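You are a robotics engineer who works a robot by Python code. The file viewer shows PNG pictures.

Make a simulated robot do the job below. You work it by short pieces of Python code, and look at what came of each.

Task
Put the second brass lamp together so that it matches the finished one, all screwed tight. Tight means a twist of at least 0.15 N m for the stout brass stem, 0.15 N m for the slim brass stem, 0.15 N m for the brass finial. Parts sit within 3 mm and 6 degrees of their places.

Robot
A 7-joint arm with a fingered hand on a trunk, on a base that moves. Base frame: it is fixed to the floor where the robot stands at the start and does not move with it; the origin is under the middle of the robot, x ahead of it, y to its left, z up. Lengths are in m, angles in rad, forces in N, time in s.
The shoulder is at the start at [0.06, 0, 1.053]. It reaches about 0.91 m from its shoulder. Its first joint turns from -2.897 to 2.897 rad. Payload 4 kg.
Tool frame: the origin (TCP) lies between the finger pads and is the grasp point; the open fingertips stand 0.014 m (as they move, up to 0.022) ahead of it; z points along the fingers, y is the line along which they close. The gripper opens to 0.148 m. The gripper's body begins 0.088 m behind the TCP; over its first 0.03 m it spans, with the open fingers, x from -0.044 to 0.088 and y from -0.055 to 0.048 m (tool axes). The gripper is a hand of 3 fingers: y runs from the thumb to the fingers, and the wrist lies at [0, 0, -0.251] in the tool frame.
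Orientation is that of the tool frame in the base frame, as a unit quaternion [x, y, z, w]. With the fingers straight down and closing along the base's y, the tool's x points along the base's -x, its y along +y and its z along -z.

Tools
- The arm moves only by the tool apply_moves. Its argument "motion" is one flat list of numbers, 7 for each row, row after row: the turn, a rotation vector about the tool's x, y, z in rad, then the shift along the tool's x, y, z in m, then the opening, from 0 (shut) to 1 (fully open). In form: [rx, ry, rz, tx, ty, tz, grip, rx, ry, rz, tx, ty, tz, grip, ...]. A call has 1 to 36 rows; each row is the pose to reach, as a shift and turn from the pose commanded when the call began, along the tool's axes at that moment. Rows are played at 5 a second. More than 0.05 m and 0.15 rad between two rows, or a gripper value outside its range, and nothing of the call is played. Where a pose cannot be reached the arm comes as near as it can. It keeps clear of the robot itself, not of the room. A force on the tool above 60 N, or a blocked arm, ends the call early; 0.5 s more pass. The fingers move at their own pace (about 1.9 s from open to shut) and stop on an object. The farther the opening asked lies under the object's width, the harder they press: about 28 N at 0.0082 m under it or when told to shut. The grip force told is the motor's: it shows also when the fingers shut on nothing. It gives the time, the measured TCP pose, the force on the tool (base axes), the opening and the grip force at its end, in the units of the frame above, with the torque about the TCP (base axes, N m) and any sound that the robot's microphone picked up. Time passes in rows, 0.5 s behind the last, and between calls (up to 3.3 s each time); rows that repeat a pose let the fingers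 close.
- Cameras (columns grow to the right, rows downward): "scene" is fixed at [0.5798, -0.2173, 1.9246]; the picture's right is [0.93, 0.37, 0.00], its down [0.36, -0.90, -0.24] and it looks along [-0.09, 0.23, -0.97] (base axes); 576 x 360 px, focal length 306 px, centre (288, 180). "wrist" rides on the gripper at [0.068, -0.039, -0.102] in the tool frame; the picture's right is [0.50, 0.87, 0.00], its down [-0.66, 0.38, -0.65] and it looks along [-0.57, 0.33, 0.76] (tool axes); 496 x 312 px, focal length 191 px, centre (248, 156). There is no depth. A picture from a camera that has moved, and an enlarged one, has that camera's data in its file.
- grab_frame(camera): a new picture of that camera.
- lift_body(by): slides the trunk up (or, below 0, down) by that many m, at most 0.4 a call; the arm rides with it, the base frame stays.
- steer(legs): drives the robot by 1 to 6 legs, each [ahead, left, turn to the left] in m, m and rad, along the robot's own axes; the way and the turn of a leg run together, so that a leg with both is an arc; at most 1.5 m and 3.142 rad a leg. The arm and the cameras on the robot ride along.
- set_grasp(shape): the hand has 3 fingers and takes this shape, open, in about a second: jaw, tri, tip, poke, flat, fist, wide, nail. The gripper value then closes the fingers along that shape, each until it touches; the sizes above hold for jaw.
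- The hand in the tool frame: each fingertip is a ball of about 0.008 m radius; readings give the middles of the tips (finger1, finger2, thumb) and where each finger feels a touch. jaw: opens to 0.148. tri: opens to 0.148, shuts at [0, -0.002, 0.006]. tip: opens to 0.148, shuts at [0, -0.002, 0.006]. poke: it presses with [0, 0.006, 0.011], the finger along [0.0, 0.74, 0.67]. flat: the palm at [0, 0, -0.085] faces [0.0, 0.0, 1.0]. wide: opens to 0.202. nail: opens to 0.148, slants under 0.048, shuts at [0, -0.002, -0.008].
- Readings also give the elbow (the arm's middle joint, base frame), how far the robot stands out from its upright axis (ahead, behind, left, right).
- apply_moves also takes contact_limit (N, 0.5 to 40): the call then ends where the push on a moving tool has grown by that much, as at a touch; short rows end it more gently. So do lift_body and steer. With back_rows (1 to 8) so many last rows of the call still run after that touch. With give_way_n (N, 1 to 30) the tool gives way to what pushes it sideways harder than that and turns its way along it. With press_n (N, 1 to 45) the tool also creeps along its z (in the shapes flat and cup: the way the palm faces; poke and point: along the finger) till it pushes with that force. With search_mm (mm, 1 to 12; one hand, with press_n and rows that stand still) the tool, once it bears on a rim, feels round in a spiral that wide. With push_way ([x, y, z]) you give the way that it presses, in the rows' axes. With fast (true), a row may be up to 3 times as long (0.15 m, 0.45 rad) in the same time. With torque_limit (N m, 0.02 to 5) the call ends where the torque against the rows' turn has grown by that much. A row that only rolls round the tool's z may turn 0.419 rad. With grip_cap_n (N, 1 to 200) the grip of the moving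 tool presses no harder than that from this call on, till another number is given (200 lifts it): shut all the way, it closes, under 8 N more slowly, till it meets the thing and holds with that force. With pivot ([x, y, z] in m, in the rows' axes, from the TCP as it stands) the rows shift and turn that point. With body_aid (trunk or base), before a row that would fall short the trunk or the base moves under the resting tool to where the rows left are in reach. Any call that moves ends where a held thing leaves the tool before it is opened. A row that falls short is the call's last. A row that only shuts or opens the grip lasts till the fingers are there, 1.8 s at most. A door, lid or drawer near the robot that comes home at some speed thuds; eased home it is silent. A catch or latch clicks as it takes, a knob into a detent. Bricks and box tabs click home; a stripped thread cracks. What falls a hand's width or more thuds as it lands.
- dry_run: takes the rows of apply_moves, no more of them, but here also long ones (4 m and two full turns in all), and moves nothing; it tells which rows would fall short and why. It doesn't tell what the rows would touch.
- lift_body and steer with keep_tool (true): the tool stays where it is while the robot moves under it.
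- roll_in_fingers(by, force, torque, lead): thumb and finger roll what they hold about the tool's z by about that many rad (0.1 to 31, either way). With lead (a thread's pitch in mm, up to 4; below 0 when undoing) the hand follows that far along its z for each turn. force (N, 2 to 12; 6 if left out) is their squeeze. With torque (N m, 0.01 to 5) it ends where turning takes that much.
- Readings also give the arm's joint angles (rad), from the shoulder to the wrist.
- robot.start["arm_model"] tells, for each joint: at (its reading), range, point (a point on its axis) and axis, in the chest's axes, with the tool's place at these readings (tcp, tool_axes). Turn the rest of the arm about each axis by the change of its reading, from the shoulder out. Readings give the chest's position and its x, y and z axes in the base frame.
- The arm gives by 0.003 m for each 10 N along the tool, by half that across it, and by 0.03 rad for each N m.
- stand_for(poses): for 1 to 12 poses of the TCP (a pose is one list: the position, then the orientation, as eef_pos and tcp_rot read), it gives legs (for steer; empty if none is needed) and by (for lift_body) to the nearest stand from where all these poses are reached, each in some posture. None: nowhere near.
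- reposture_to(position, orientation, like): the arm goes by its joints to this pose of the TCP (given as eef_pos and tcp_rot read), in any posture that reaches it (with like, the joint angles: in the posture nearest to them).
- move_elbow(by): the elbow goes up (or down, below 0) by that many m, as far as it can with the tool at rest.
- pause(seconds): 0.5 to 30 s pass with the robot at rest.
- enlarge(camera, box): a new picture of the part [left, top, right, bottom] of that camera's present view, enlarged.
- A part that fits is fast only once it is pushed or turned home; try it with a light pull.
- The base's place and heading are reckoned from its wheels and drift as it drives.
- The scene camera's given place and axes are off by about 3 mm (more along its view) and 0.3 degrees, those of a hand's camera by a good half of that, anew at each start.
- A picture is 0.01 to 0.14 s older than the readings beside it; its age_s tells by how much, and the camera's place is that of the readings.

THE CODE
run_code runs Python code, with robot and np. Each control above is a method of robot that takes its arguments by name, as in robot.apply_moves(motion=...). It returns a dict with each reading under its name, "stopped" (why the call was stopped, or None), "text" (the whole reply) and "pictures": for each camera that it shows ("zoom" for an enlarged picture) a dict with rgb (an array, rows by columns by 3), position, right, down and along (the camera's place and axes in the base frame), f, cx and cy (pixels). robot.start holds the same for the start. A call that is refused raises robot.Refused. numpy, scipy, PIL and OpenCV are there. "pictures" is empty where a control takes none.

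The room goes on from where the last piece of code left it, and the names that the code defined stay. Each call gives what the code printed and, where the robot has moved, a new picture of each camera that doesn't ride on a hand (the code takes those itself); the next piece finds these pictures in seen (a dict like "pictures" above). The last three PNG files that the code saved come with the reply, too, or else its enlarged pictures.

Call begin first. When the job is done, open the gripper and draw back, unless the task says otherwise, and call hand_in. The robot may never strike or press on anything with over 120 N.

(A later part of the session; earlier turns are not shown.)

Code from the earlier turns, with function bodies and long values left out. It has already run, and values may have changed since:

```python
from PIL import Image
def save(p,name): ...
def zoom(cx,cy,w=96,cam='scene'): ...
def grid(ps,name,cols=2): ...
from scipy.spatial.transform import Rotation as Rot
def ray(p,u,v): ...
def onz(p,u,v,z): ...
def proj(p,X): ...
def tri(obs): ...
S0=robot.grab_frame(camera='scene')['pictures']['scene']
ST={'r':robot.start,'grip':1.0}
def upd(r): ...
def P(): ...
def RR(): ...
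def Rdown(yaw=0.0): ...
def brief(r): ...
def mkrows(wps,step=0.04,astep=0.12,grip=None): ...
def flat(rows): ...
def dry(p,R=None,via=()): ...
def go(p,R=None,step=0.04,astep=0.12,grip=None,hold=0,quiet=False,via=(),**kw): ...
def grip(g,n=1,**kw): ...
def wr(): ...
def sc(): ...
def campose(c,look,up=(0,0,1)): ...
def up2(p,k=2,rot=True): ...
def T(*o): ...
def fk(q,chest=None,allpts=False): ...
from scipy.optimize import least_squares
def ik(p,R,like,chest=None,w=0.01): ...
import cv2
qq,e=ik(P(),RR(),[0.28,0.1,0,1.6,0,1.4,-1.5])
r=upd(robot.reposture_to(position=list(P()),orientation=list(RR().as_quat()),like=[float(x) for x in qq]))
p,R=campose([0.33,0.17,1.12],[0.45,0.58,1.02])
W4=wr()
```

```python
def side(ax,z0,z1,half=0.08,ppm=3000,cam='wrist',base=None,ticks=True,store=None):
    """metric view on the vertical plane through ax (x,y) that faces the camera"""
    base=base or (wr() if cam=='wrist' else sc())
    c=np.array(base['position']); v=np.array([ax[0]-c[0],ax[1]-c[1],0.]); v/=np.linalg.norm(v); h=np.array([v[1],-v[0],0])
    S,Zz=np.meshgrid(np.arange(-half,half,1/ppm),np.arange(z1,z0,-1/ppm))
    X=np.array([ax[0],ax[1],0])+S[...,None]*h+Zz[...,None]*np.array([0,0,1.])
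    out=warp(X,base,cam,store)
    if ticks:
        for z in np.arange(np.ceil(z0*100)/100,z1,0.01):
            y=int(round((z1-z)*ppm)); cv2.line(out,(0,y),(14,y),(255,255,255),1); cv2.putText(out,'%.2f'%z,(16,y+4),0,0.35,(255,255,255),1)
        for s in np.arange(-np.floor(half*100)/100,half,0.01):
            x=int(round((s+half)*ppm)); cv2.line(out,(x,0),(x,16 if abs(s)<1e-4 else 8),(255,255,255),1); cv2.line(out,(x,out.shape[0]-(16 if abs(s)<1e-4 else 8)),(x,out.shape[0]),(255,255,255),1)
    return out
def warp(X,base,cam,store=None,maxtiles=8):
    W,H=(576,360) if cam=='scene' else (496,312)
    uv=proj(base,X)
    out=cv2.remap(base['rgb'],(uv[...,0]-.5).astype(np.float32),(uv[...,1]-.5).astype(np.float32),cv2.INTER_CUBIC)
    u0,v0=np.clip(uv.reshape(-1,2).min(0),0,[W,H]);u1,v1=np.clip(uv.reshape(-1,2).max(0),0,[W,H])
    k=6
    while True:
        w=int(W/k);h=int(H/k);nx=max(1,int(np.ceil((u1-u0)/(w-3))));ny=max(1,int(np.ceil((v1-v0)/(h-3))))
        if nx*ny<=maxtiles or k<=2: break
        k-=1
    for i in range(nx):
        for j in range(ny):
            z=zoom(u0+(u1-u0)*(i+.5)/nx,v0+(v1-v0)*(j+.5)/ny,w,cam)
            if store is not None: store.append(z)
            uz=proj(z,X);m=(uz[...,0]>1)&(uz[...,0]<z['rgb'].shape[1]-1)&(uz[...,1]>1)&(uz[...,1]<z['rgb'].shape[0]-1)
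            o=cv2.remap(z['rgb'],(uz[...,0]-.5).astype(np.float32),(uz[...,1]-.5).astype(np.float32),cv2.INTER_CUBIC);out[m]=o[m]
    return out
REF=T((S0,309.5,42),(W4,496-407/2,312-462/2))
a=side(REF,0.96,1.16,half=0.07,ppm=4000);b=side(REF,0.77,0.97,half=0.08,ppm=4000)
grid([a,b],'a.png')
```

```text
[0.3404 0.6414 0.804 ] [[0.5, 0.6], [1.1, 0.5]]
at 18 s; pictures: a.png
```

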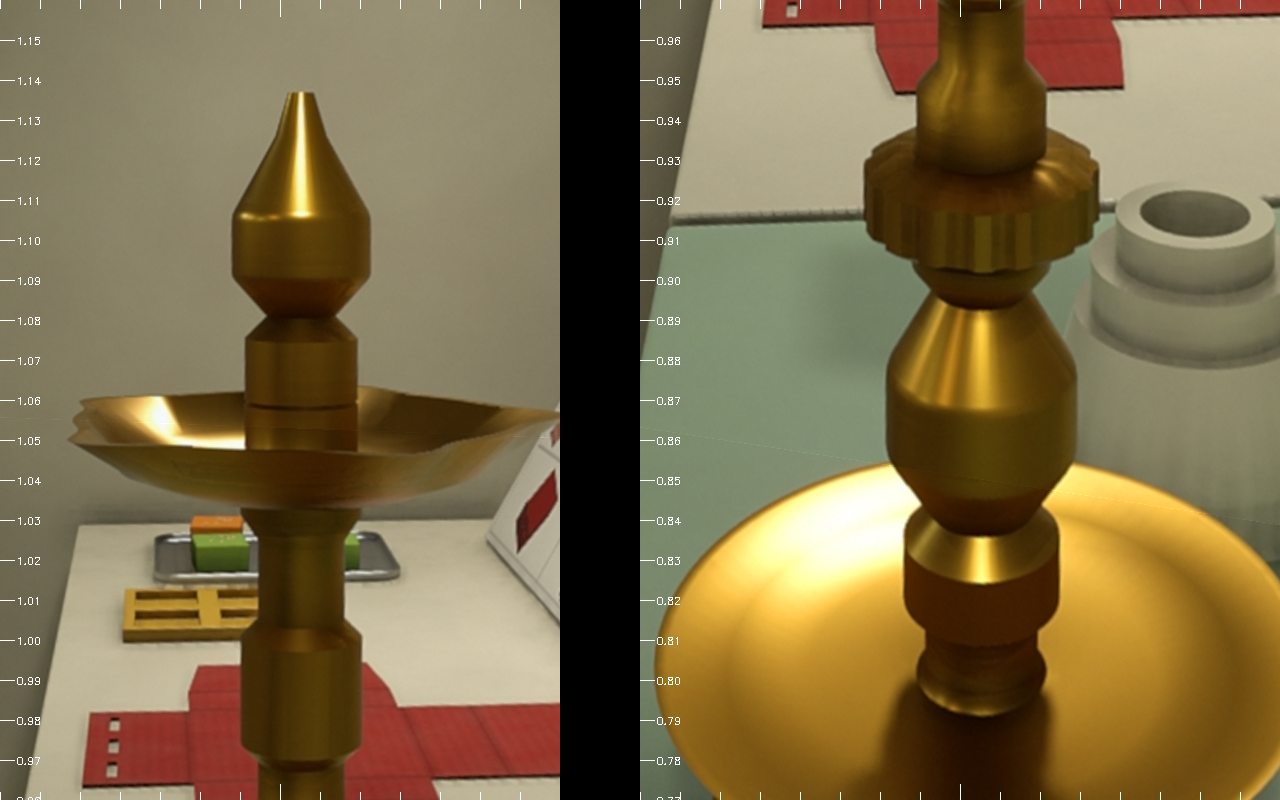

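```python
def top(c,z,half=0.08,ppm=4000,cam='wrist',base=None,ticks=True,store=None):
    """metric view of the horizontal plane z: picture up = +x, picture left = +y"""
    base=base or (wr() if cam=='wrist' else sc())
    A,B=np.meshgrid(np.arange(half,-half,-1/ppm),np.arange(half,-half,-1/ppm))
    X=np.stack([c[0]+B,c[1]+A,np.full_like(A,z)],-1)
    out=warp(X,base,cam,store)
    if ticks:
        n=out.shape[0]
        for s in np.arange(-np.floor(half*100)/100,half,0.01):
            x=int(round((s+half)*ppm));L=16 if abs(s)<1e-4 else 8
            for a,b in (((x,0),(x,L)),((x,n-L),(x,n)),((0,x),(L,x)),((n-L,x),(n,x))): cv2.line(out,a,b,(255,255,255),1)
        cv2.drawMarker(out,(n//2,n//2),(0,255,255),cv2.MARKER_CROSS,10,1)
    return out
a=top([0.35,0.57],0.786,half=0.1,ppm=3000); b=top([0.35,0.57],0.786,half=0.1,ppm=3000,cam='scene')
grid([a,b],'a.png')
```

```text
at 18 s; pictures: a.png
```

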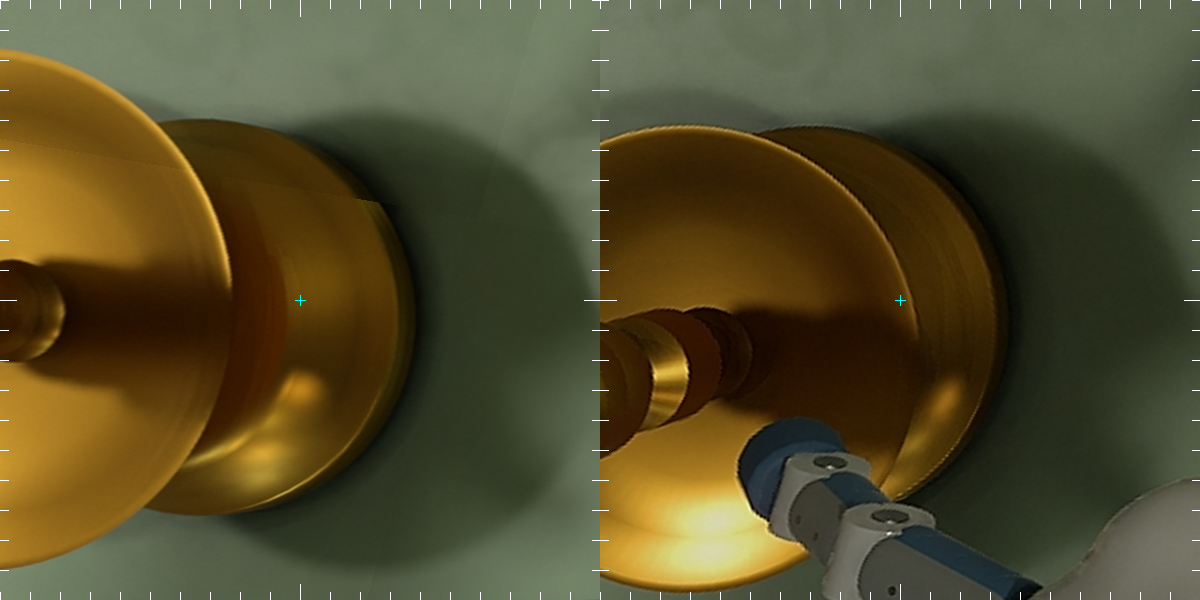

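```python
REF=np.array([0.3445,0.598])
a=side(REF,0.96,1.16,half=0.07,ppm=4000);b=side(REF,0.77,0.97,half=0.08,ppm=4000)
grid([a,b],'a.png'); REFIM=(a,b)
```

```text
at 18 s; pictures: a.png
```

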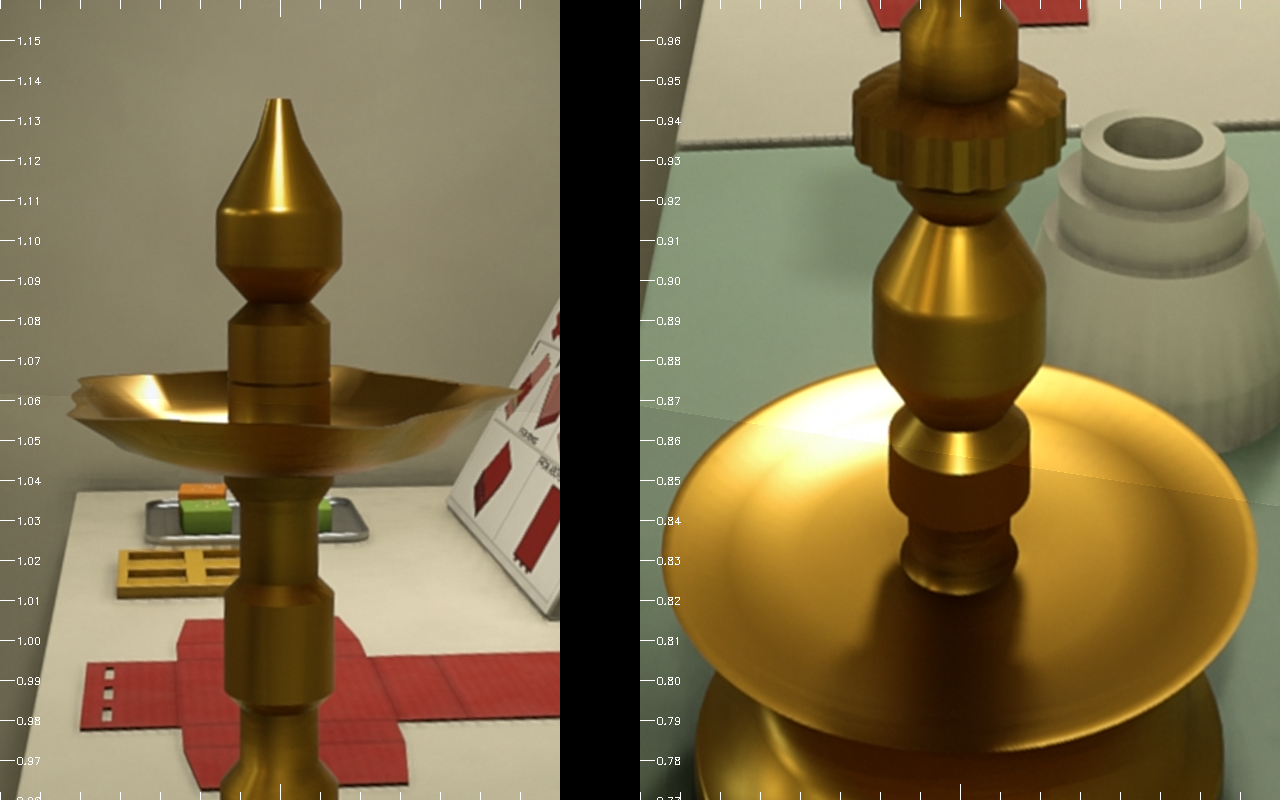

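```python
go([0.413,-0.163,1.12],Rdown(-0.6),via=[([0.37,0.12,1.18],Rdown(0.2))])
for sh in ['tip','tri','jaw']:
    r=upd(robot.set_grasp(shape=sh)); print(sh,r['grip_width'],r['fingertips'])
    for g in (0.3,0.17):
        r=upd(robot.apply_moves(motion=[0,0,0,0,0,0,g]*2)); print('  ',g,r['grip_width'],r['fingertips'])
    globals()['im_'+sh]=wr()
ST['grip']=0.17
grid([im_tip,im_tri,im_jaw],'a.png')
```

```text
{'time_s': 21.2, 'eef_pos': [0.4114, -0.1667, 1.1185], 'force': [-0.2, -0.5, 0.3], 'torque': [0.01, -0.02, 0.0], 'grip_width': 0.1482, 'grasp_force': 0.0, 'joint angles': [0.668, 0.15, 0.248, 1.89, -0.038, 1.112, -1.377], 'stopped': None}
   ["joints allow a turn about the tool's z of: [4.363, -1.745]"]
tip 0.1482 [[0.0713, 0.0413, 0.0061], [-0.0703, 0.0418, 0.0063], [0.0006, -0.0825, 0.0061]]
   0.3 0.0441 [[0.0269, 0.0152, 0.0064], [-0.0245, 0.015, 0.0058], [0.0003, -0.0306, 0.0066]]
   0.17 0.0231 [[0.0108, 0.0063, 0.0028], [-0.0102, 0.0057, 0.0037], [0.0002, -0.0149, 0.0049]]
tri 0.1404 [[0.0699, 0.0403, 0.0054], [-0.0701, 0.0399, 0.0056], [0.0002, -0.0809, 0.0057]]
   0.3 0.0407 [[0.0192, 0.0108, 0.0043], [-0.0182, 0.0105, 0.0034], [0.0004, -0.0262, 0.0047]]
   0.17 0.0242 [[0.0171, 0.0103, 0.0066], [-0.0173, 0.01, 0.0063], [0.0, -0.0202, 0.0068]]
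jaw 0.1391 [[0.0705, 0.0403, 0.0058], [-0.0701, 0.0398, 0.0068], [0.0005, -0.0806, 0.0057]]
   0.3 0.0464 [[0.0258, 0.0147, 0.0066], [-0.0262, 0.0148, 0.0051], [0.0, -0.0313, 0.0055]]
   0.17 0.0259 [[0.0166, 0.0102, 0.0055], [-0.0175, 0.0097, 0.006], [0.0001, -0.02, 0.006]]
at 36 s; pictures: scene, a.png
```

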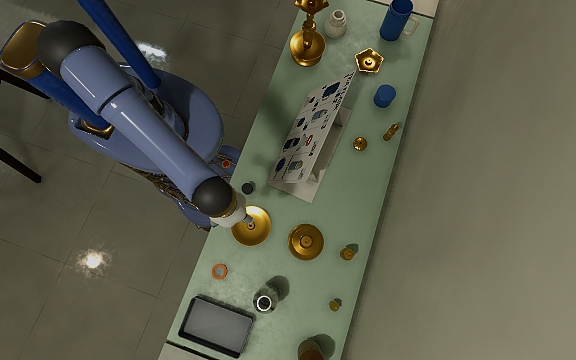

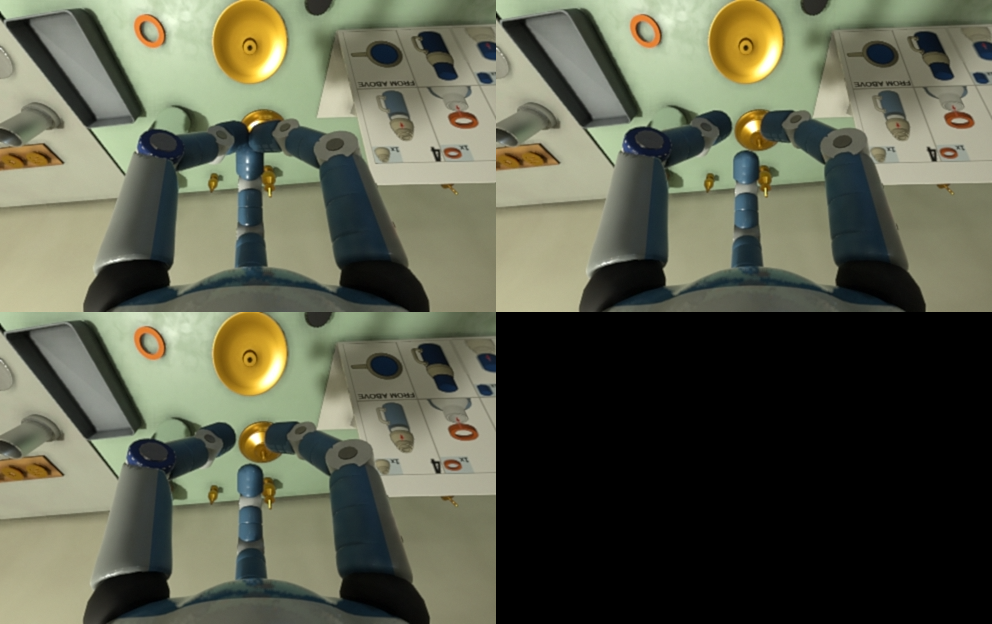

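```python
r=upd(robot.pause(seconds=0.5)); print(r['fingertips'])
grip(0.5,2)
OBS=[]
def snap(X,w=82):
    b=wr(); u,v=proj(b,X); z=zoom(u,v,w,'wrist'); r=upd(robot.pause(seconds=0.5)); z['P']=P(); z['R']=RR(); return z
DISH=np.array([0.413,-0.163,0.807])
ims=[]
for yaw in (-0.6,-2.2,-3.8):
    via=[] if yaw==-0.6 else [([0.413,-0.163,0.86],Rdown(yaw+0.8))]
    go([0.413,-0.163,0.86],Rdown(yaw),via=via,astep=0.14); go([0.413,-0.163,0.86],Rdown(yaw),hold=2,quiet=True)
    st=[]; ims.append(top(DISH,0.807,half=0.03,ppm=8000,store=st)); OBS.append((snap(DISH),st))
grid(ims+[top(DISH,0.807,half=0.03,ppm=8000,base=S0,cam='scene')*0],'a.png')
grid([o[0] for o in OBS],'b.png')
```

```text
[[0.0181, 0.0099, 0.0069], [-0.0175, 0.0097, 0.006], [0.0005, -0.0207, 0.0051]]
{'time_s': 37.5, 'eef_pos': [0.4114, -0.1663, 1.1186], 'force': [-0.5, -0.4, -1.0], 'torque': [0.01, 0.01, 0.01], 'grip_width': 0.0733, 'grasp_force': 0.0, 'joint angles': [0.667, 0.147, 0.25, 1.894, -0.04, 1.108, -1.374], 'stopped': None}
   ['mean force: [-0.01, 0.05, -0.07]', "joints allow a turn about the tool's z of: [4.363, -1.745]"]
{'time_s': 39.4, 'eef_pos': [0.4149, -0.1598, 0.862], 'force': [-0.7, 0.8, -0.5], 'torque': [0.0, -0.01, -0.02], 'grip_width': 0.0735, 'grasp_force': 0.0, 'joint angles': [0.574, 0.665, 0.176, 2.096, -0.276, 0.407, -1.152], 'stopped': None}
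   ["joints allow a turn about the tool's z of: [5.411, -2.618]"]
{'time_s': 43.4, 'eef_pos': [0.4146, -0.1625, 0.8597], 'force': [0.5, -0.3, 0.1], 'torque': [-0.01, -0.03, 0.0], 'grip_width': 0.0735, 'grasp_force': 0.0, 'joint angles': [0.274, 0.668, -0.183, 2.103, 0.297, 0.384, -0.058], 'stopped': None}
   ["joints allow a turn about the tool's z of: [3.84, -4.189]"]
{'time_s': 47.3, 'eef_pos': [0.4116, -0.1618, 0.8604], 'force': [0.9, 0.2, -0.6], 'torque': [0.03, 0.04, 0.0], 'grip_width': 0.0735, 'grasp_force': 0.0, 'joint angles': [-0.021, 0.737, -0.538, 2.103, 0.787, 0.513, 1.112], 'stopped': None}
   ["joints allow a turn about the tool's z of: [2.269, -5.76]"]
at 48 s; pictures: scene, a.png, b.png
```

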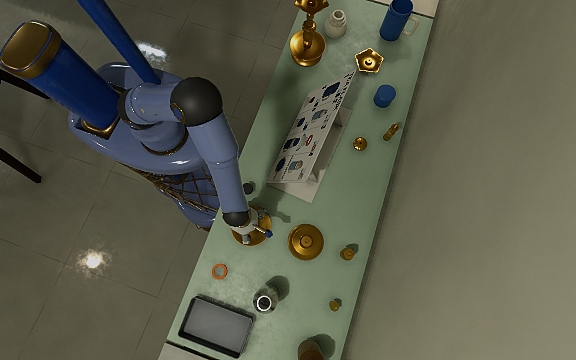

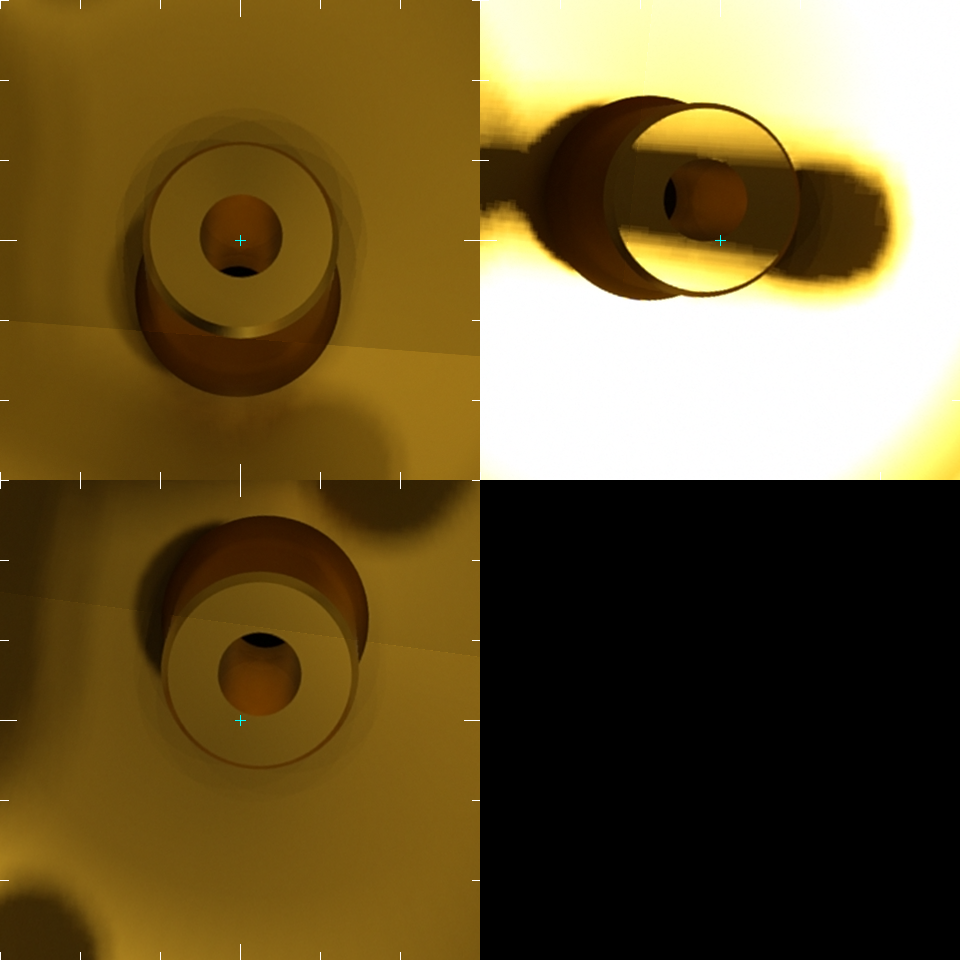

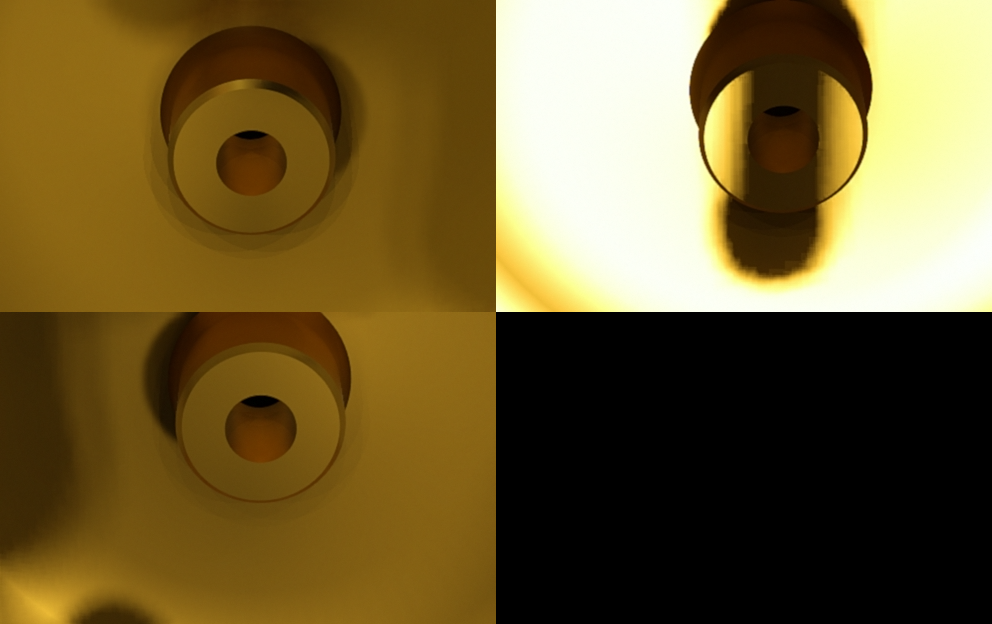

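```python
CAL=[]  # (picture, u, v, point id)
def addtop(pic,c,z,px,py,half,ppm,pid):
    X=np.array([c[0]+half-py/ppm,c[1]+half-px/ppm,z]); u,v=proj(pic,X); CAL.append((pic,u,v,pid))
addtop(OBS[0][1][0],DISH,0.807,241,236,.03,8000,'dish')
addtop(OBS[1][1][0],DISH,0.807,705.5-480,199.5,.03,8000,'dish')
addtop(OBS[2][1][0],DISH,0.807,260,674.5-480,.03,8000,'dish')
DISH=np.array([0.416,-0.1643,0.803])
ims=[];PIC=[]
def settle(p,R,n=2,**kw):
    go(p,R,quiet=True,astep=0.14,**kw)
    for i in range(n-1): go(p,R,hold=2,quiet=True)
for pos,yaw in (([0.416,-0.164,0.97],-3.8),([0.47,-0.21,0.90],-3.8),([0.416,-0.164,0.97],-2.2),([0.416,-0.164,0.83],-2.2),([0.416,-0.164,0.83],-0.6),([0.416,-0.164,0.97],-0.6)):
    settle(pos,Rdown(yaw))
    b=wr();PIC.append(b);ims.append(top(DISH,0.803,half=0.02,ppm=8000,base=b))
grid(ims,'a.png',3); brief(ST['r'])
```

```text
{'time_s': 62.8, 'eef_pos': [0.4168, -0.1648, 0.9701], 'force': [-0.3, 0.6, 1.0], 'torque': [0.02, -0.01, 0.03], 'grip_width': 0.0735, 'grasp_force': 0.0, 'joint angles': [0.635, 0.398, 0.232, 2.08, -0.14, 0.674, -1.283], 'stopped': None}
   ['mean force: [-0.07, 0.42, -0.37]', "joints allow a turn about the tool's z of: [5.411, -2.618]"]
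at 63 s; pictures: scene, a.png
```

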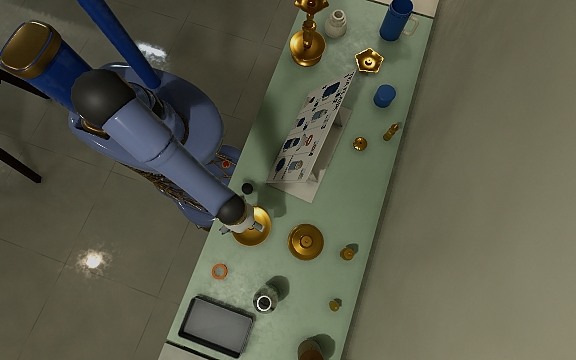

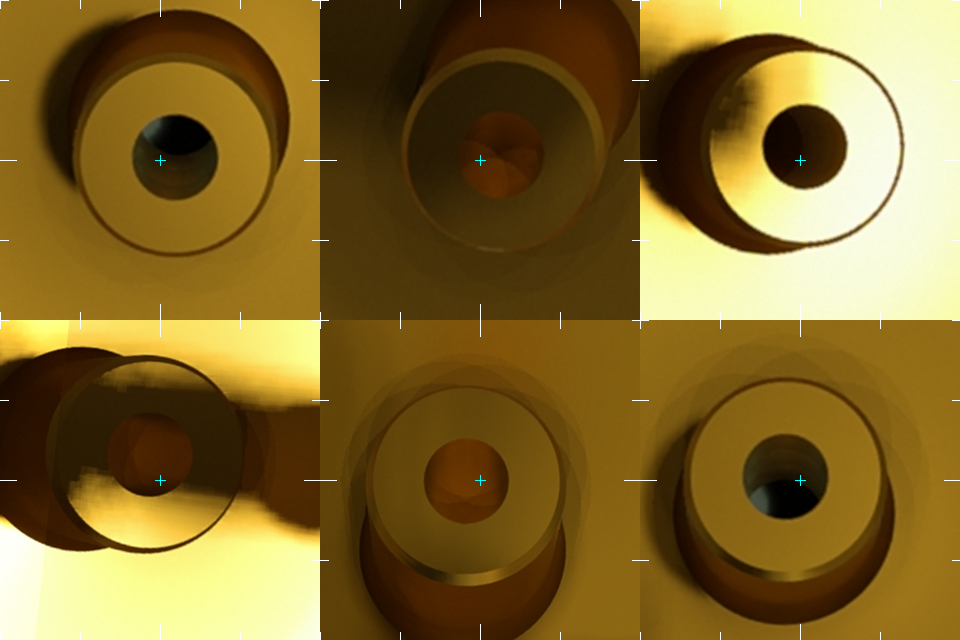

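```python
for b,(px,py) in zip(PIC,[(175,157.5),(502-320,155),(805-640,146),(150,454-320),(466.5-320,481-320),(785.5-640,476-320)]):
    addtop(b,DISH,0.803,px,py,.02,8000,'dish')
def corr(p,d):
    M=np.stack([p['right'],p['down'],p['along']],1); M2=M@Rot.from_rotvec(d[3:6]).as_matrix()
    q=dict(p); q['position']=np.array(p['position'])+M@d[:3]; q['right'],q['down'],q['along']=M2.T; return q
def calib(CAL,init):
    ids=list(init)
    def f(x):
        res=list(x[:3]/0.0018)+list(x[3:6]/0.003)
        for p,u,v,i in CAL:
            q=corr(p,x[:6]);o,d=ray(q,u,v);X=x[6+3*ids.index(i):9+3*ids.index(i)]-o
            res+=list((X-d*(d@X))/0.0005)
        return np.array(res)
    s=least_squares(f,np.r_[np.zeros(6),np.concatenate([init[i] for i in ids])],x_scale=0.001)
    print('cam',s.x[:6].round(4));print({i:s.x[6+3*k:9+3*k].round(4) for k,i in enumerate(ids)})
    print((f(s.x)[6:].reshape(-1,3)*0.5).round(1).tolist()); print(np.sqrt(np.diag(np.linalg.inv(s.jac.T@s.jac))).round(4))
    return s.x[:6]
DC=calib(CAL,{'dish':DISH})
```

```text
cam [-0.0015 -0.0003 -0.0003  0.0019 -0.0013  0.0014]
{'dish': array([ 0.4165, -0.1643,  0.7997])}
[[0.3, 0.6, 0.1], [0.1, -0.5, 0.2], [0.1, -0.7, -0.1], [-0.1, 0.2, 0.0], [0.5, 0.4, -0.2], [0.4, 0.3, -0.1], [-1.1, -0.2, 0.2], [-0.3, -0.0, -0.2], [0.1, -0.2, 0.0]]
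[0.0005 0.0014 0.0015 0.0023 0.0024 0.0025 0.0002 0.0002 0.0022]
at 63 s; pictures: none, as the robot has not moved
```

```python
def wr(): return corr(robot.grab_frame(camera='wrist')['pictures']['wrist'],DC)
_zoom0=zoom
def zoom(cx,cy,w=96,cam='scene'):
    z=_zoom0(cx,cy,w,cam); return corr(z,DC) if cam=='wrist' else z
FOOT=np.array([0.6215,-0.1435])
ims=[];PIC=[]
settle([0.62,-0.143,0.97],Rdown(-0.6),n=1)
for yaw in (-0.524,-2.095,-3.666):
    settle([0.62,-0.143,0.88],Rdown(yaw))
    b=wr();PIC.append(b);ims.append(side(FOOT,0.80,0.87,half=0.025,ppm=8000,base=b)); brief(ST['r'])
grid(ims,'a.png',3)
```

```text
{'time_s': 66.1, 'eef_pos': [0.6206, -0.143, 0.8804], 'force': [0.6, 0.2, -1.0], 'torque': [0.01, 0.0, -0.01], 'grip_width': 0.0735, 'grasp_force': 0.1, 'joint angles': [0.367, 1.012, 0.208, 1.241, -0.229, 0.913, -1.162], 'stopped': None}
   ['mean force: [-0.36, -0.52, -0.27]', "joints allow a turn about the tool's z of: [4.887, -2.094]"]
{'time_s': 69.6, 'eef_pos': [0.6205, -0.1424, 0.8817], 'force': [0.0, 1.3, 0.6], 'torque': [-0.01, 0.01, 0.02], 'grip_width': 0.0735, 'grasp_force': 0.1, 'joint angles': [0.171, 1.002, -0.133, 1.246, 0.141, 0.904, 0.19], 'stopped': None}
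   ['mean force: [-0.27, -0.04, -0.43]', "joints allow a turn about the tool's z of: [3.316, -3.665]"]
{'time_s': 73.2, 'eef_pos': [0.6207, -0.1428, 0.88], 'force': [-0.5, -1.4, 0.1], 'torque': [0.0, -0.03, -0.01], 'grip_width': 0.0735, 'grasp_force': 0.1, 'joint angles': [-0.009, 1.052, -0.464, 1.246, 0.496, 0.953, 1.559], 'stopped': None}
   ['mean force: [-0.04, -0.14, 0.05]', "joints allow a turn about the tool's z of: [1.745, -5.236]"]
at 73 s; pictures: scene, a.png
```

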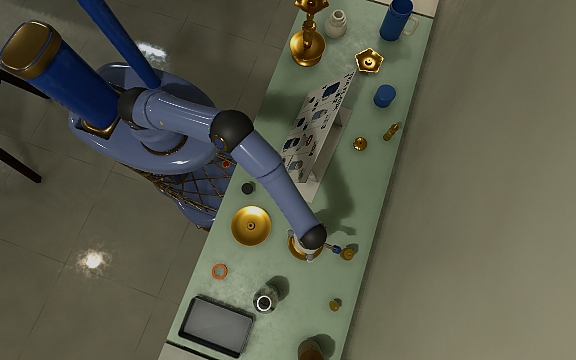

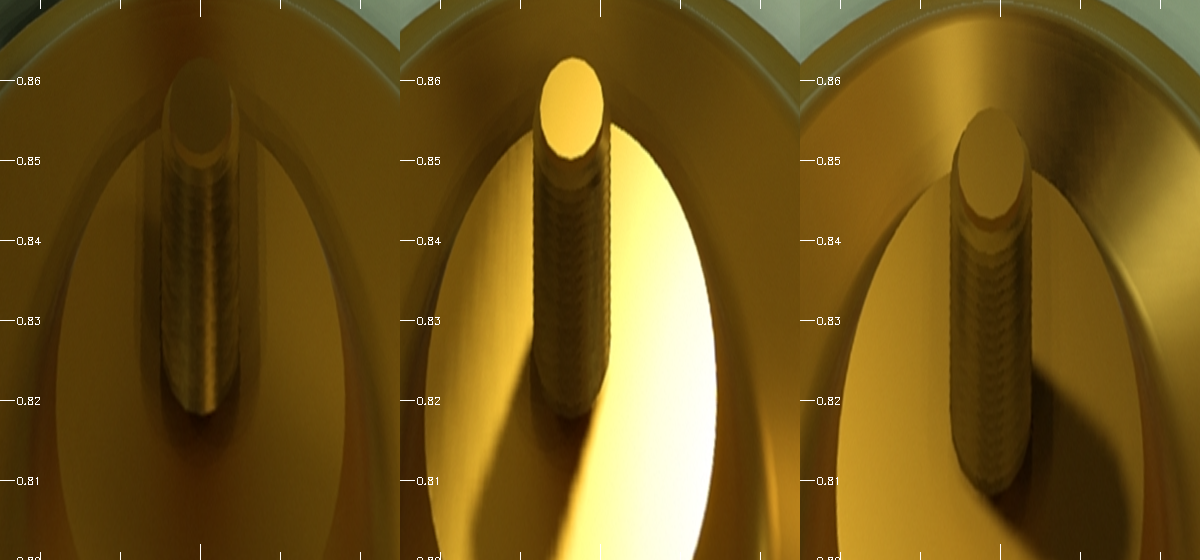

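```python
def sidept(base,ax,z1,half,ppm,px,py):
    c=np.array(base['position']); v=np.array([ax[0]-c[0],ax[1]-c[1],0.]); v/=np.linalg.norm(v); h=np.array([v[1],-v[0],0])
    X=np.array([ax[0],ax[1],z1-py/ppm])+h*(px/ppm-half); u,v=proj(base,X); return (base,u,v)
def T(*o):
    X,e=tri(o); res=[]
    for p,u,v in o:
        oo,d=ray(p,u,v); x=X-oo; res.append(round(1000*np.linalg.norm(x-d*(d@x)),1))
    print(np.round(X,4),'res mm',res); return X
STUD=T(*[sidept(b,FOOT,0.87,.025,8000,*pp) for b,pp in zip(PIC,[(200,106),(172,108),(191,164)])])
T(*[sidept(b,FOOT,0.87,.025,8000,*pp) for b,pp in zip(PIC,[(200,350),(171,352),(190,425)])])
FOOT=STUD[:2].copy()
DISH=np.array([0.4165,-0.1643,0.7997])
go([0.62,-0.143,0.93],Rdown(-2.095),astep=0.14,quiet=True)
settle([0.4165,-0.1643,0.90],Rdown(-2.095),n=1)
grip(0.3,2)
settle([0.4165,-0.1643,0.83],Rdown(-2.095)); brief(ST['r']); print(ST['r']['fingertips'])
Image.fromarray(up2(wr())).save('a.png')
```

```text
[ 0.6243 -0.1443  0.8539] res mm [np.float64(1.1), np.float64(1.0), np.float64(0.3)]
[ 0.6243 -0.1444  0.8226] res mm [np.float64(1.2), np.float64(1.1), np.float64(0.3)]
{'time_s': 78.8, 'eef_pos': [0.4171, -0.1663, 0.898], 'force': [-0.2, 0.1, -0.5], 'torque': [0.02, 0.01, 0.02], 'grip_width': 0.0436, 'grasp_force': 0.0, 'joint angles': [0.321, 0.567, -0.129, 2.093, 0.141, 0.494, -0.031], 'stopped': None}
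   ['mean force: [-0.12, -0.02, -0.07]', "joints allow a turn about the tool's z of: [3.84, -4.014]"]
{'time_s': 80.3, 'eef_pos': [0.4152, -0.1646, 0.8317], 'force': [0.0, 0.9, 0.4], 'torque': [0.01, 0.01, 0.02], 'grip_width': 0.0443, 'grasp_force': 0.0, 'joint angles': [0.356, 0.744, -0.087, 2.072, 0.173, 0.335, -0.058], 'stopped': None}
   ['mean force: [-0.35, 0.08, -0.28]', "joints allow a turn about the tool's z of: [3.84, -4.189]"]
[[0.0257, 0.015, 0.0059], [-0.0254, 0.015, 0.0055], [-0.0004, -0.0303, 0.006]]
at 80 s; pictures: scene, a.png
```

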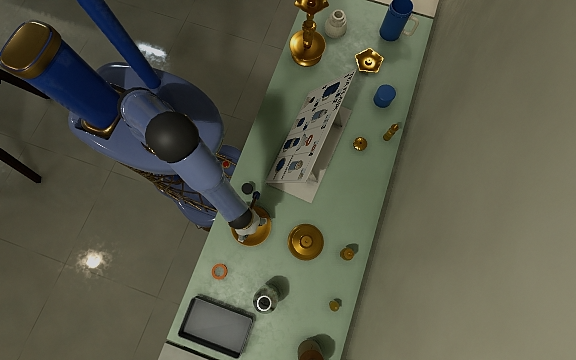

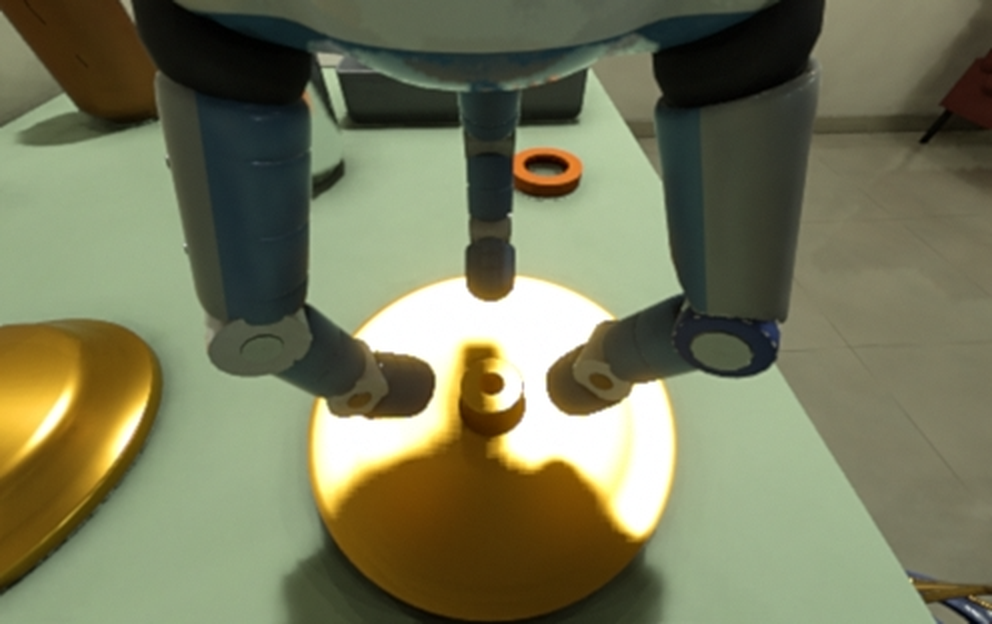

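```python
def rel(d,turn=0.0,n=None,step=0.01,hold=0,grip=None,quiet=False,**kw):
    """shift d in base axes and turn about tool z, from the commanded pose"""
    if grip is not None: ST['grip']=grip
    d=np.array(d,float); t=RR().inv().apply(d)
    n=n or max(1,int(np.ceil(max(np.linalg.norm(d)/step,abs(turn)/0.14))))
    rows=[[0,0,turn*i/n]+list(t*i/n)+[ST['grip']] for i in range(1,n+1)]; rows+=[rows[-1]]*hold
    r=upd(robot.apply_moves(motion=flat(rows),**kw))
    if not quiet or r['stopped']: brief(r)
    return r
def tilt(): return (RR().as_matrix()[:,2]).round(4)
rel([0.0008,0.0002,-0.02],hold=1); print(tilt())
rel([0,0,-0.02],step=0.001,contact_limit=3); print(ST['r']['fingertips'],tilt())
```

```text
{'time_s': 81.4, 'eef_pos': [0.4161, -0.1631, 0.8118], 'force': [-0.1, -0.1, 0.1], 'torque': [-0.01, 0.0, -0.02], 'grip_width': 0.0443, 'grasp_force': 0.1, 'joint angles': [0.365, 0.798, -0.075, 2.059, 0.178, 0.295, -0.061], 'stopped': None}
   ["joints allow a turn about the tool's z of: [4.014, -4.189]"]
[-0.0017 -0.001  -1.    ]
{'time_s': 85.4, 'eef_pos': [0.4165, -0.1645, 0.7986], 'force': [0.1, 0.1, 1.6], 'torque': [0.0, 0.01, 0.03], 'grip_width': 0.0452, 'grasp_force': 0.0, 'joint angles': [0.374, 0.836, -0.066, 2.047, 0.18, 0.265, -0.066], 'stopped': "stopped in row 17: the force on the tool changed by as much as was asked; the commanded pose now lies on the row's line, as far along as the tool got"}
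   ['touch: [[0.0251, 0.0152, 0.0153], -, -]', "joints allow a turn about the tool's z of: [4.014, -4.189]", "stopped in row 17: the force on the tool changed by as much as was asked; the commanded pose now lies on the row's line, as far along as the tool got"]
[[0.0266, 0.0155, 0.0047], [-0.0254, 0.015, 0.0055], [-0.0004, -0.0303, 0.006]] [-0.0017 -0.001  -1.    ]
at 85 s; pictures: scene
```

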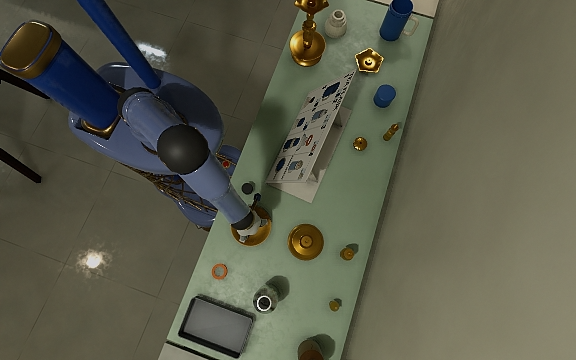

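```python
rel([0,0,0.0015],quiet=True)
r=grip(0.0,3,grip_cap_n=18); print(r['fingertips'])
r=rel([0,0,0.03],step=0.008,hold=3); print(r['fingertips'])
b=wr(); 
def tooltop(zt,half=0.03,ppm=8000,base=None):
    """view of the plane z=zt of the tool frame; picture right = tool +x, picture up = tool +y"""
    base=base or wr(); M=np.stack([base['right'],base['down'],base['along']],1)
    p0,R0=P(),RR()
    A,B=np.meshgrid(np.arange(-half,half,1/ppm),np.arange(half,-half,-1/ppm))
    X=R0.apply(np.stack([A,B,np.full_like(A,zt)],-1).reshape(-1,3)).reshape(A.shape+(3,))+p0
    out=warp(X,base,'wrist'); n=out.shape[0]
    cv2.drawMarker(out,(n//2,n//2),(0,255,255),cv2.MARKER_CROSS,10,1)
    return out
grid([up2(b,1),tooltop(0.0,base=b),tooltop(0.008,half=0.09,ppm=2666,base=b)],'a.png',3)
```

```text
{'time_s': 88.0, 'eef_pos': [0.4145, -0.1633, 0.7983], 'force': [0.1, 0.2, -0.4], 'torque': [0.03, -0.02, -0.04], 'grip_width': 0.0217, 'grasp_force': 14.4, 'joint angles': [0.37, 0.833, -0.066, 2.051, 0.18, 0.265, -0.065], 'stopped': None}
   ['mean force: [-0.05, 0.03, 0.33]', 'touch: [[0.0114, 0.0064, 0.0048], [-0.0122, 0.0068, 0.0046], [-0.0003, -0.0117, 0.0054]]', "joints allow a turn about the tool's z of: [4.014, -4.189]"]
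[[0.0152, 0.0093, 0.0051], [-0.0163, 0.0092, 0.0052], [-0.0008, -0.017, 0.0056]]
{'time_s': 89.5, 'eef_pos': [0.4164, -0.1638, 0.8295], 'force': [-0.4, 0.2, -3.5], 'torque': [0.02, 0.0, 0.03], 'grip_width': 0.0211, 'grasp_force': 17.9, 'joint angles': [0.358, 0.749, -0.084, 2.075, 0.173, 0.326, -0.058], 'stopped': None}
   ['mean force: [-0.16, 0.04, -3.98]', 'touch: [[0.0099, 0.0066, 0.0052], [-0.0126, 0.0071, 0.0045], [-0.0009, -0.0115, 0.0047]]', "joints allow a turn about the tool's z of: [3.84, -4.189]"]
[[0.0152, 0.0093, 0.0051], [-0.0163, 0.0092, 0.0052], [0.0002, -0.0156, 0.0062]]
at 90 s; pictures: scene, a.png
```

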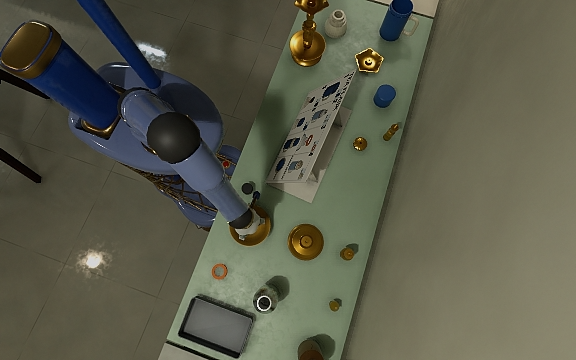

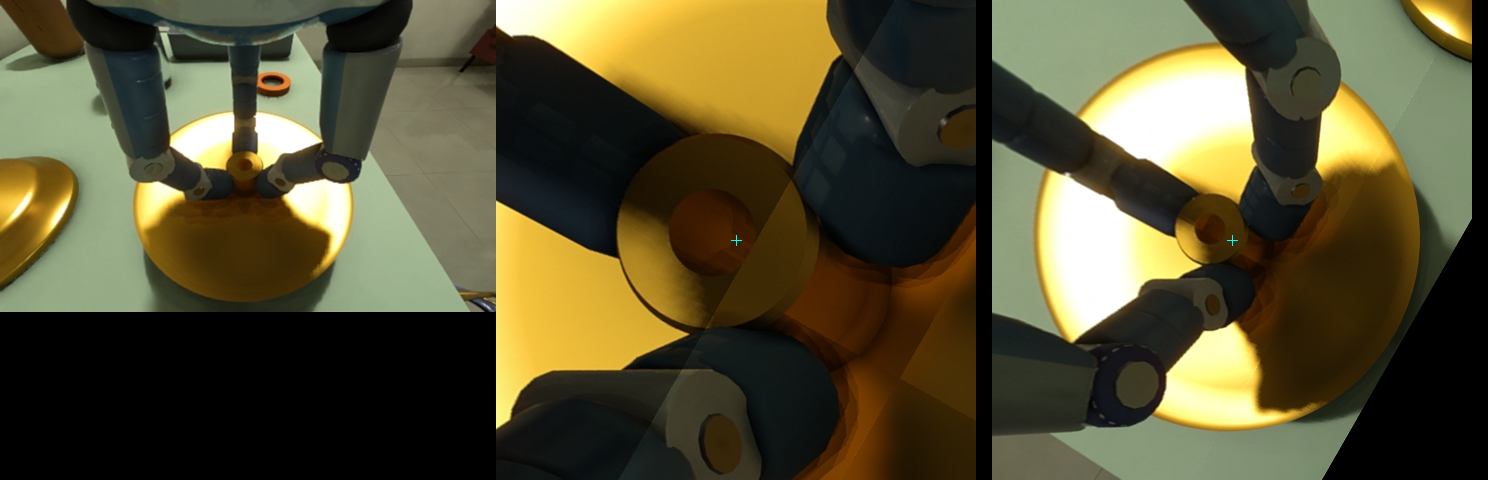

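```python
def fine(p,R,tol=0.0005,n=4):
    # average a few readings and correct the commanded pose
    for i in range(n):
        e=np.array(p)-P(); a=(RR().inv()*R).as_rotvec()
        if np.linalg.norm(e)<tol and np.linalg.norm(a)<0.004: break
        k=0.7; rows=[list(a*k)+list(RR().inv().apply(e*k))+[ST['grip']]]*3
        upd(robot.apply_moves(motion=flat(rows)))
    print('fine err mm',((np.array(p)-P())*1000).round(1),'tilt',tilt())
Rw=Rdown(-2.095); off=Rw.apply([-0.0015,0.0008,0])
tgt=np.array([FOOT[0],FOOT[1],0.882])-off
go([tgt[0],tgt[1],0.895],Rw,via=[([0.4165,-0.164,0.895],Rw)],step=0.02,hold=1)
go(tgt,Rw,hold=2); fine(tgt,Rw)
b=wr(); grid([up2(b,1),tooltop(0.0,base=b)],'a.png',3)
r=rel([0,0,-0.022],step=0.001,contact_limit=2.5); print(r['fingertips'])
```

```text
{'time_s': 93.0, 'eef_pos': [0.6242, -0.1429, 0.8948], 'force': [-1.1, -0.3, -3.7], 'torque': [-0.02, 0.01, 0.04], 'grip_width': 0.0211, 'grasp_force': 18.0, 'joint angles': [0.168, 0.984, -0.14, 1.232, 0.143, 0.937, 0.195], 'stopped': None}
   ['touch: [[0.0103, 0.006, 0.0051], [-0.0134, 0.007, 0.0054], [-0.0007, -0.0121, 0.0047]]', "joints allow a turn about the tool's z of: [3.142, -3.665]"]
{'time_s': 93.7, 'eef_pos': [0.6231, -0.1423, 0.8819], 'force': [0.1, -0.4, -4.2], 'torque': [0.02, -0.02, -0.01], 'grip_width': 0.0211, 'grasp_force': 17.9, 'joint angles': [0.173, 1.005, -0.133, 1.237, 0.148, 0.904, 0.188], 'stopped': None}
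   ['mean force: [0.63, 0.04, -5.05]', 'touch: [[0.0106, 0.006, 0.0053], [-0.0122, 0.0059, 0.0052], [-0.0017, -0.0121, 0.005]]', "joints allow a turn about the tool's z of: [3.316, -3.665]"]
fine err mm [-0.1  0.3  1. ] tilt [-0.0035 -0.002  -1.    ]
{'time_s': 99.4, 'eef_pos': [0.6249, -0.1432, 0.8731], 'force': [-0.8, 1.2, -4.6], 'torque': [-0.02, -0.01, 0.0], 'grip_width': 0.0209, 'grasp_force': 17.6, 'joint angles': [0.173, 1.03, -0.134, 1.213, 0.147, 0.911, 0.194], 'stopped': "stopped in row 10: the force on the tool changed by as much as was asked; the commanded pose now lies on the row's line, as far along as the tool got"}
   ['touch: [[0.0094, 0.0052, 0.0053], [-0.0134, 0.0063, 0.0054], [-0.0011, -0.0116, 0.0059]]', "joints allow a turn about the tool's z of: [3.142, -3.665]", "stopped in row 10: the force on the tool changed by as much as was asked; the commanded pose now lies on the row's line, as far along as the tool got"]
[[0.0152, 0.0083, 0.0049], [-0.0172, 0.0088, 0.0055], [0.0004, -0.0177, 0.0066]]
at 99 s; pictures: scene, a.png
```

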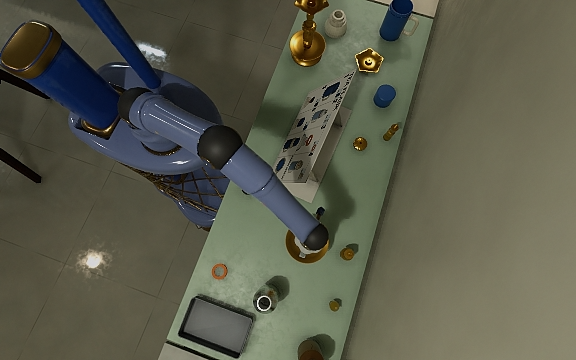

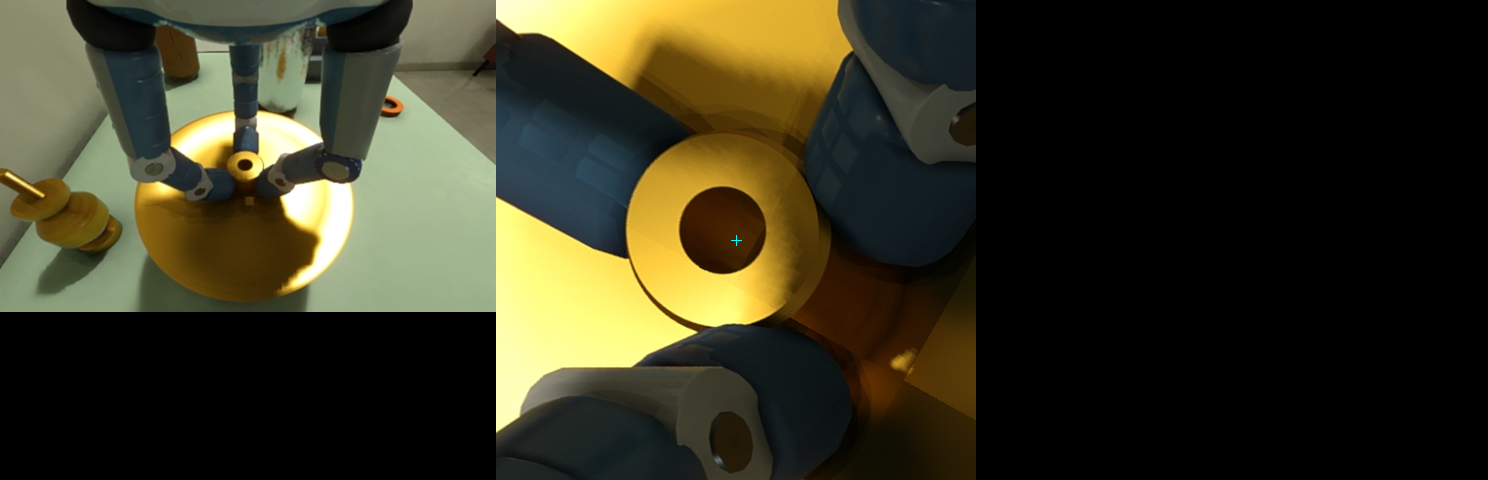

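```python
r=rel([0,0,-0.012],step=0.001,contact_limit=4,hold=3); print(r['fingertips'])
```

```text
{'time_s': 102.9, 'eef_pos': [0.6239, -0.1432, 0.8621], 'force': [-0.6, -0.3, -4.4], 'torque': [0.02, 0.03, 0.04], 'grip_width': 0.0208, 'grasp_force': 18.0, 'joint angles': [0.173, 1.052, -0.133, 1.208, 0.148, 0.895, 0.194], 'stopped': None}
   ['mean force: [-0.7, 0.56, -4.31]', 'touch: [[0.0105, 0.0049, 0.0055], [-0.0124, 0.0067, 0.0055], [-0.0007, -0.0117, 0.0061]]', "joints allow a turn about the tool's z of: [3.142, -3.665]"]
[[0.0152, 0.0083, 0.0049], [-0.0172, 0.0088, 0.0055], [0.0004, -0.0177, 0.0066]]
at 103 s; pictures: scene
```

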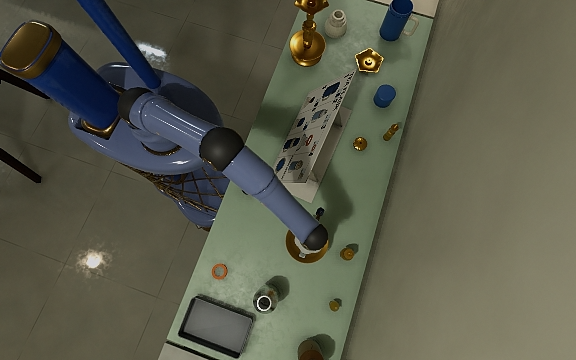

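```python
r=rel([0,0,-0.028],step=0.001,contact_limit=6,hold=2); print(r['fingertips'])
b=wr(); grid([up2(b,1),zoom(248,150,100,'wrist')],'a.png',2)
```

```text
{'time_s': 107.4, 'eef_pos': [0.6244, -0.143, 0.8456], 'force': [-1.7, 0.0, -1.3], 'torque': [0.02, 0.02, 0.02], 'grip_width': 0.0209, 'grasp_force': 18.2, 'joint angles': [0.176, 1.084, -0.129, 1.199, 0.15, 0.871, 0.192], 'stopped': "stopped in row 20: the force on the tool changed by as much as was asked; the commanded pose now lies on the row's line, as far along as the tool got"}
   ['touch: [[0.0102, 0.0044, 0.0049], [-0.0128, 0.0072, 0.0053], [-0.0007, -0.0117, 0.0059]]', "joints allow a turn about the tool's z of: [3.142, -3.665]", "stopped in row 20: the force on the tool changed by as much as was asked; the commanded pose now lies on the row's line, as far along as the tool got"]
[[0.0152, 0.0083, 0.0049], [-0.0172, 0.0088, 0.0055], [0.0004, -0.0177, 0.0066]]
at 107 s; pictures: scene, a.png
```

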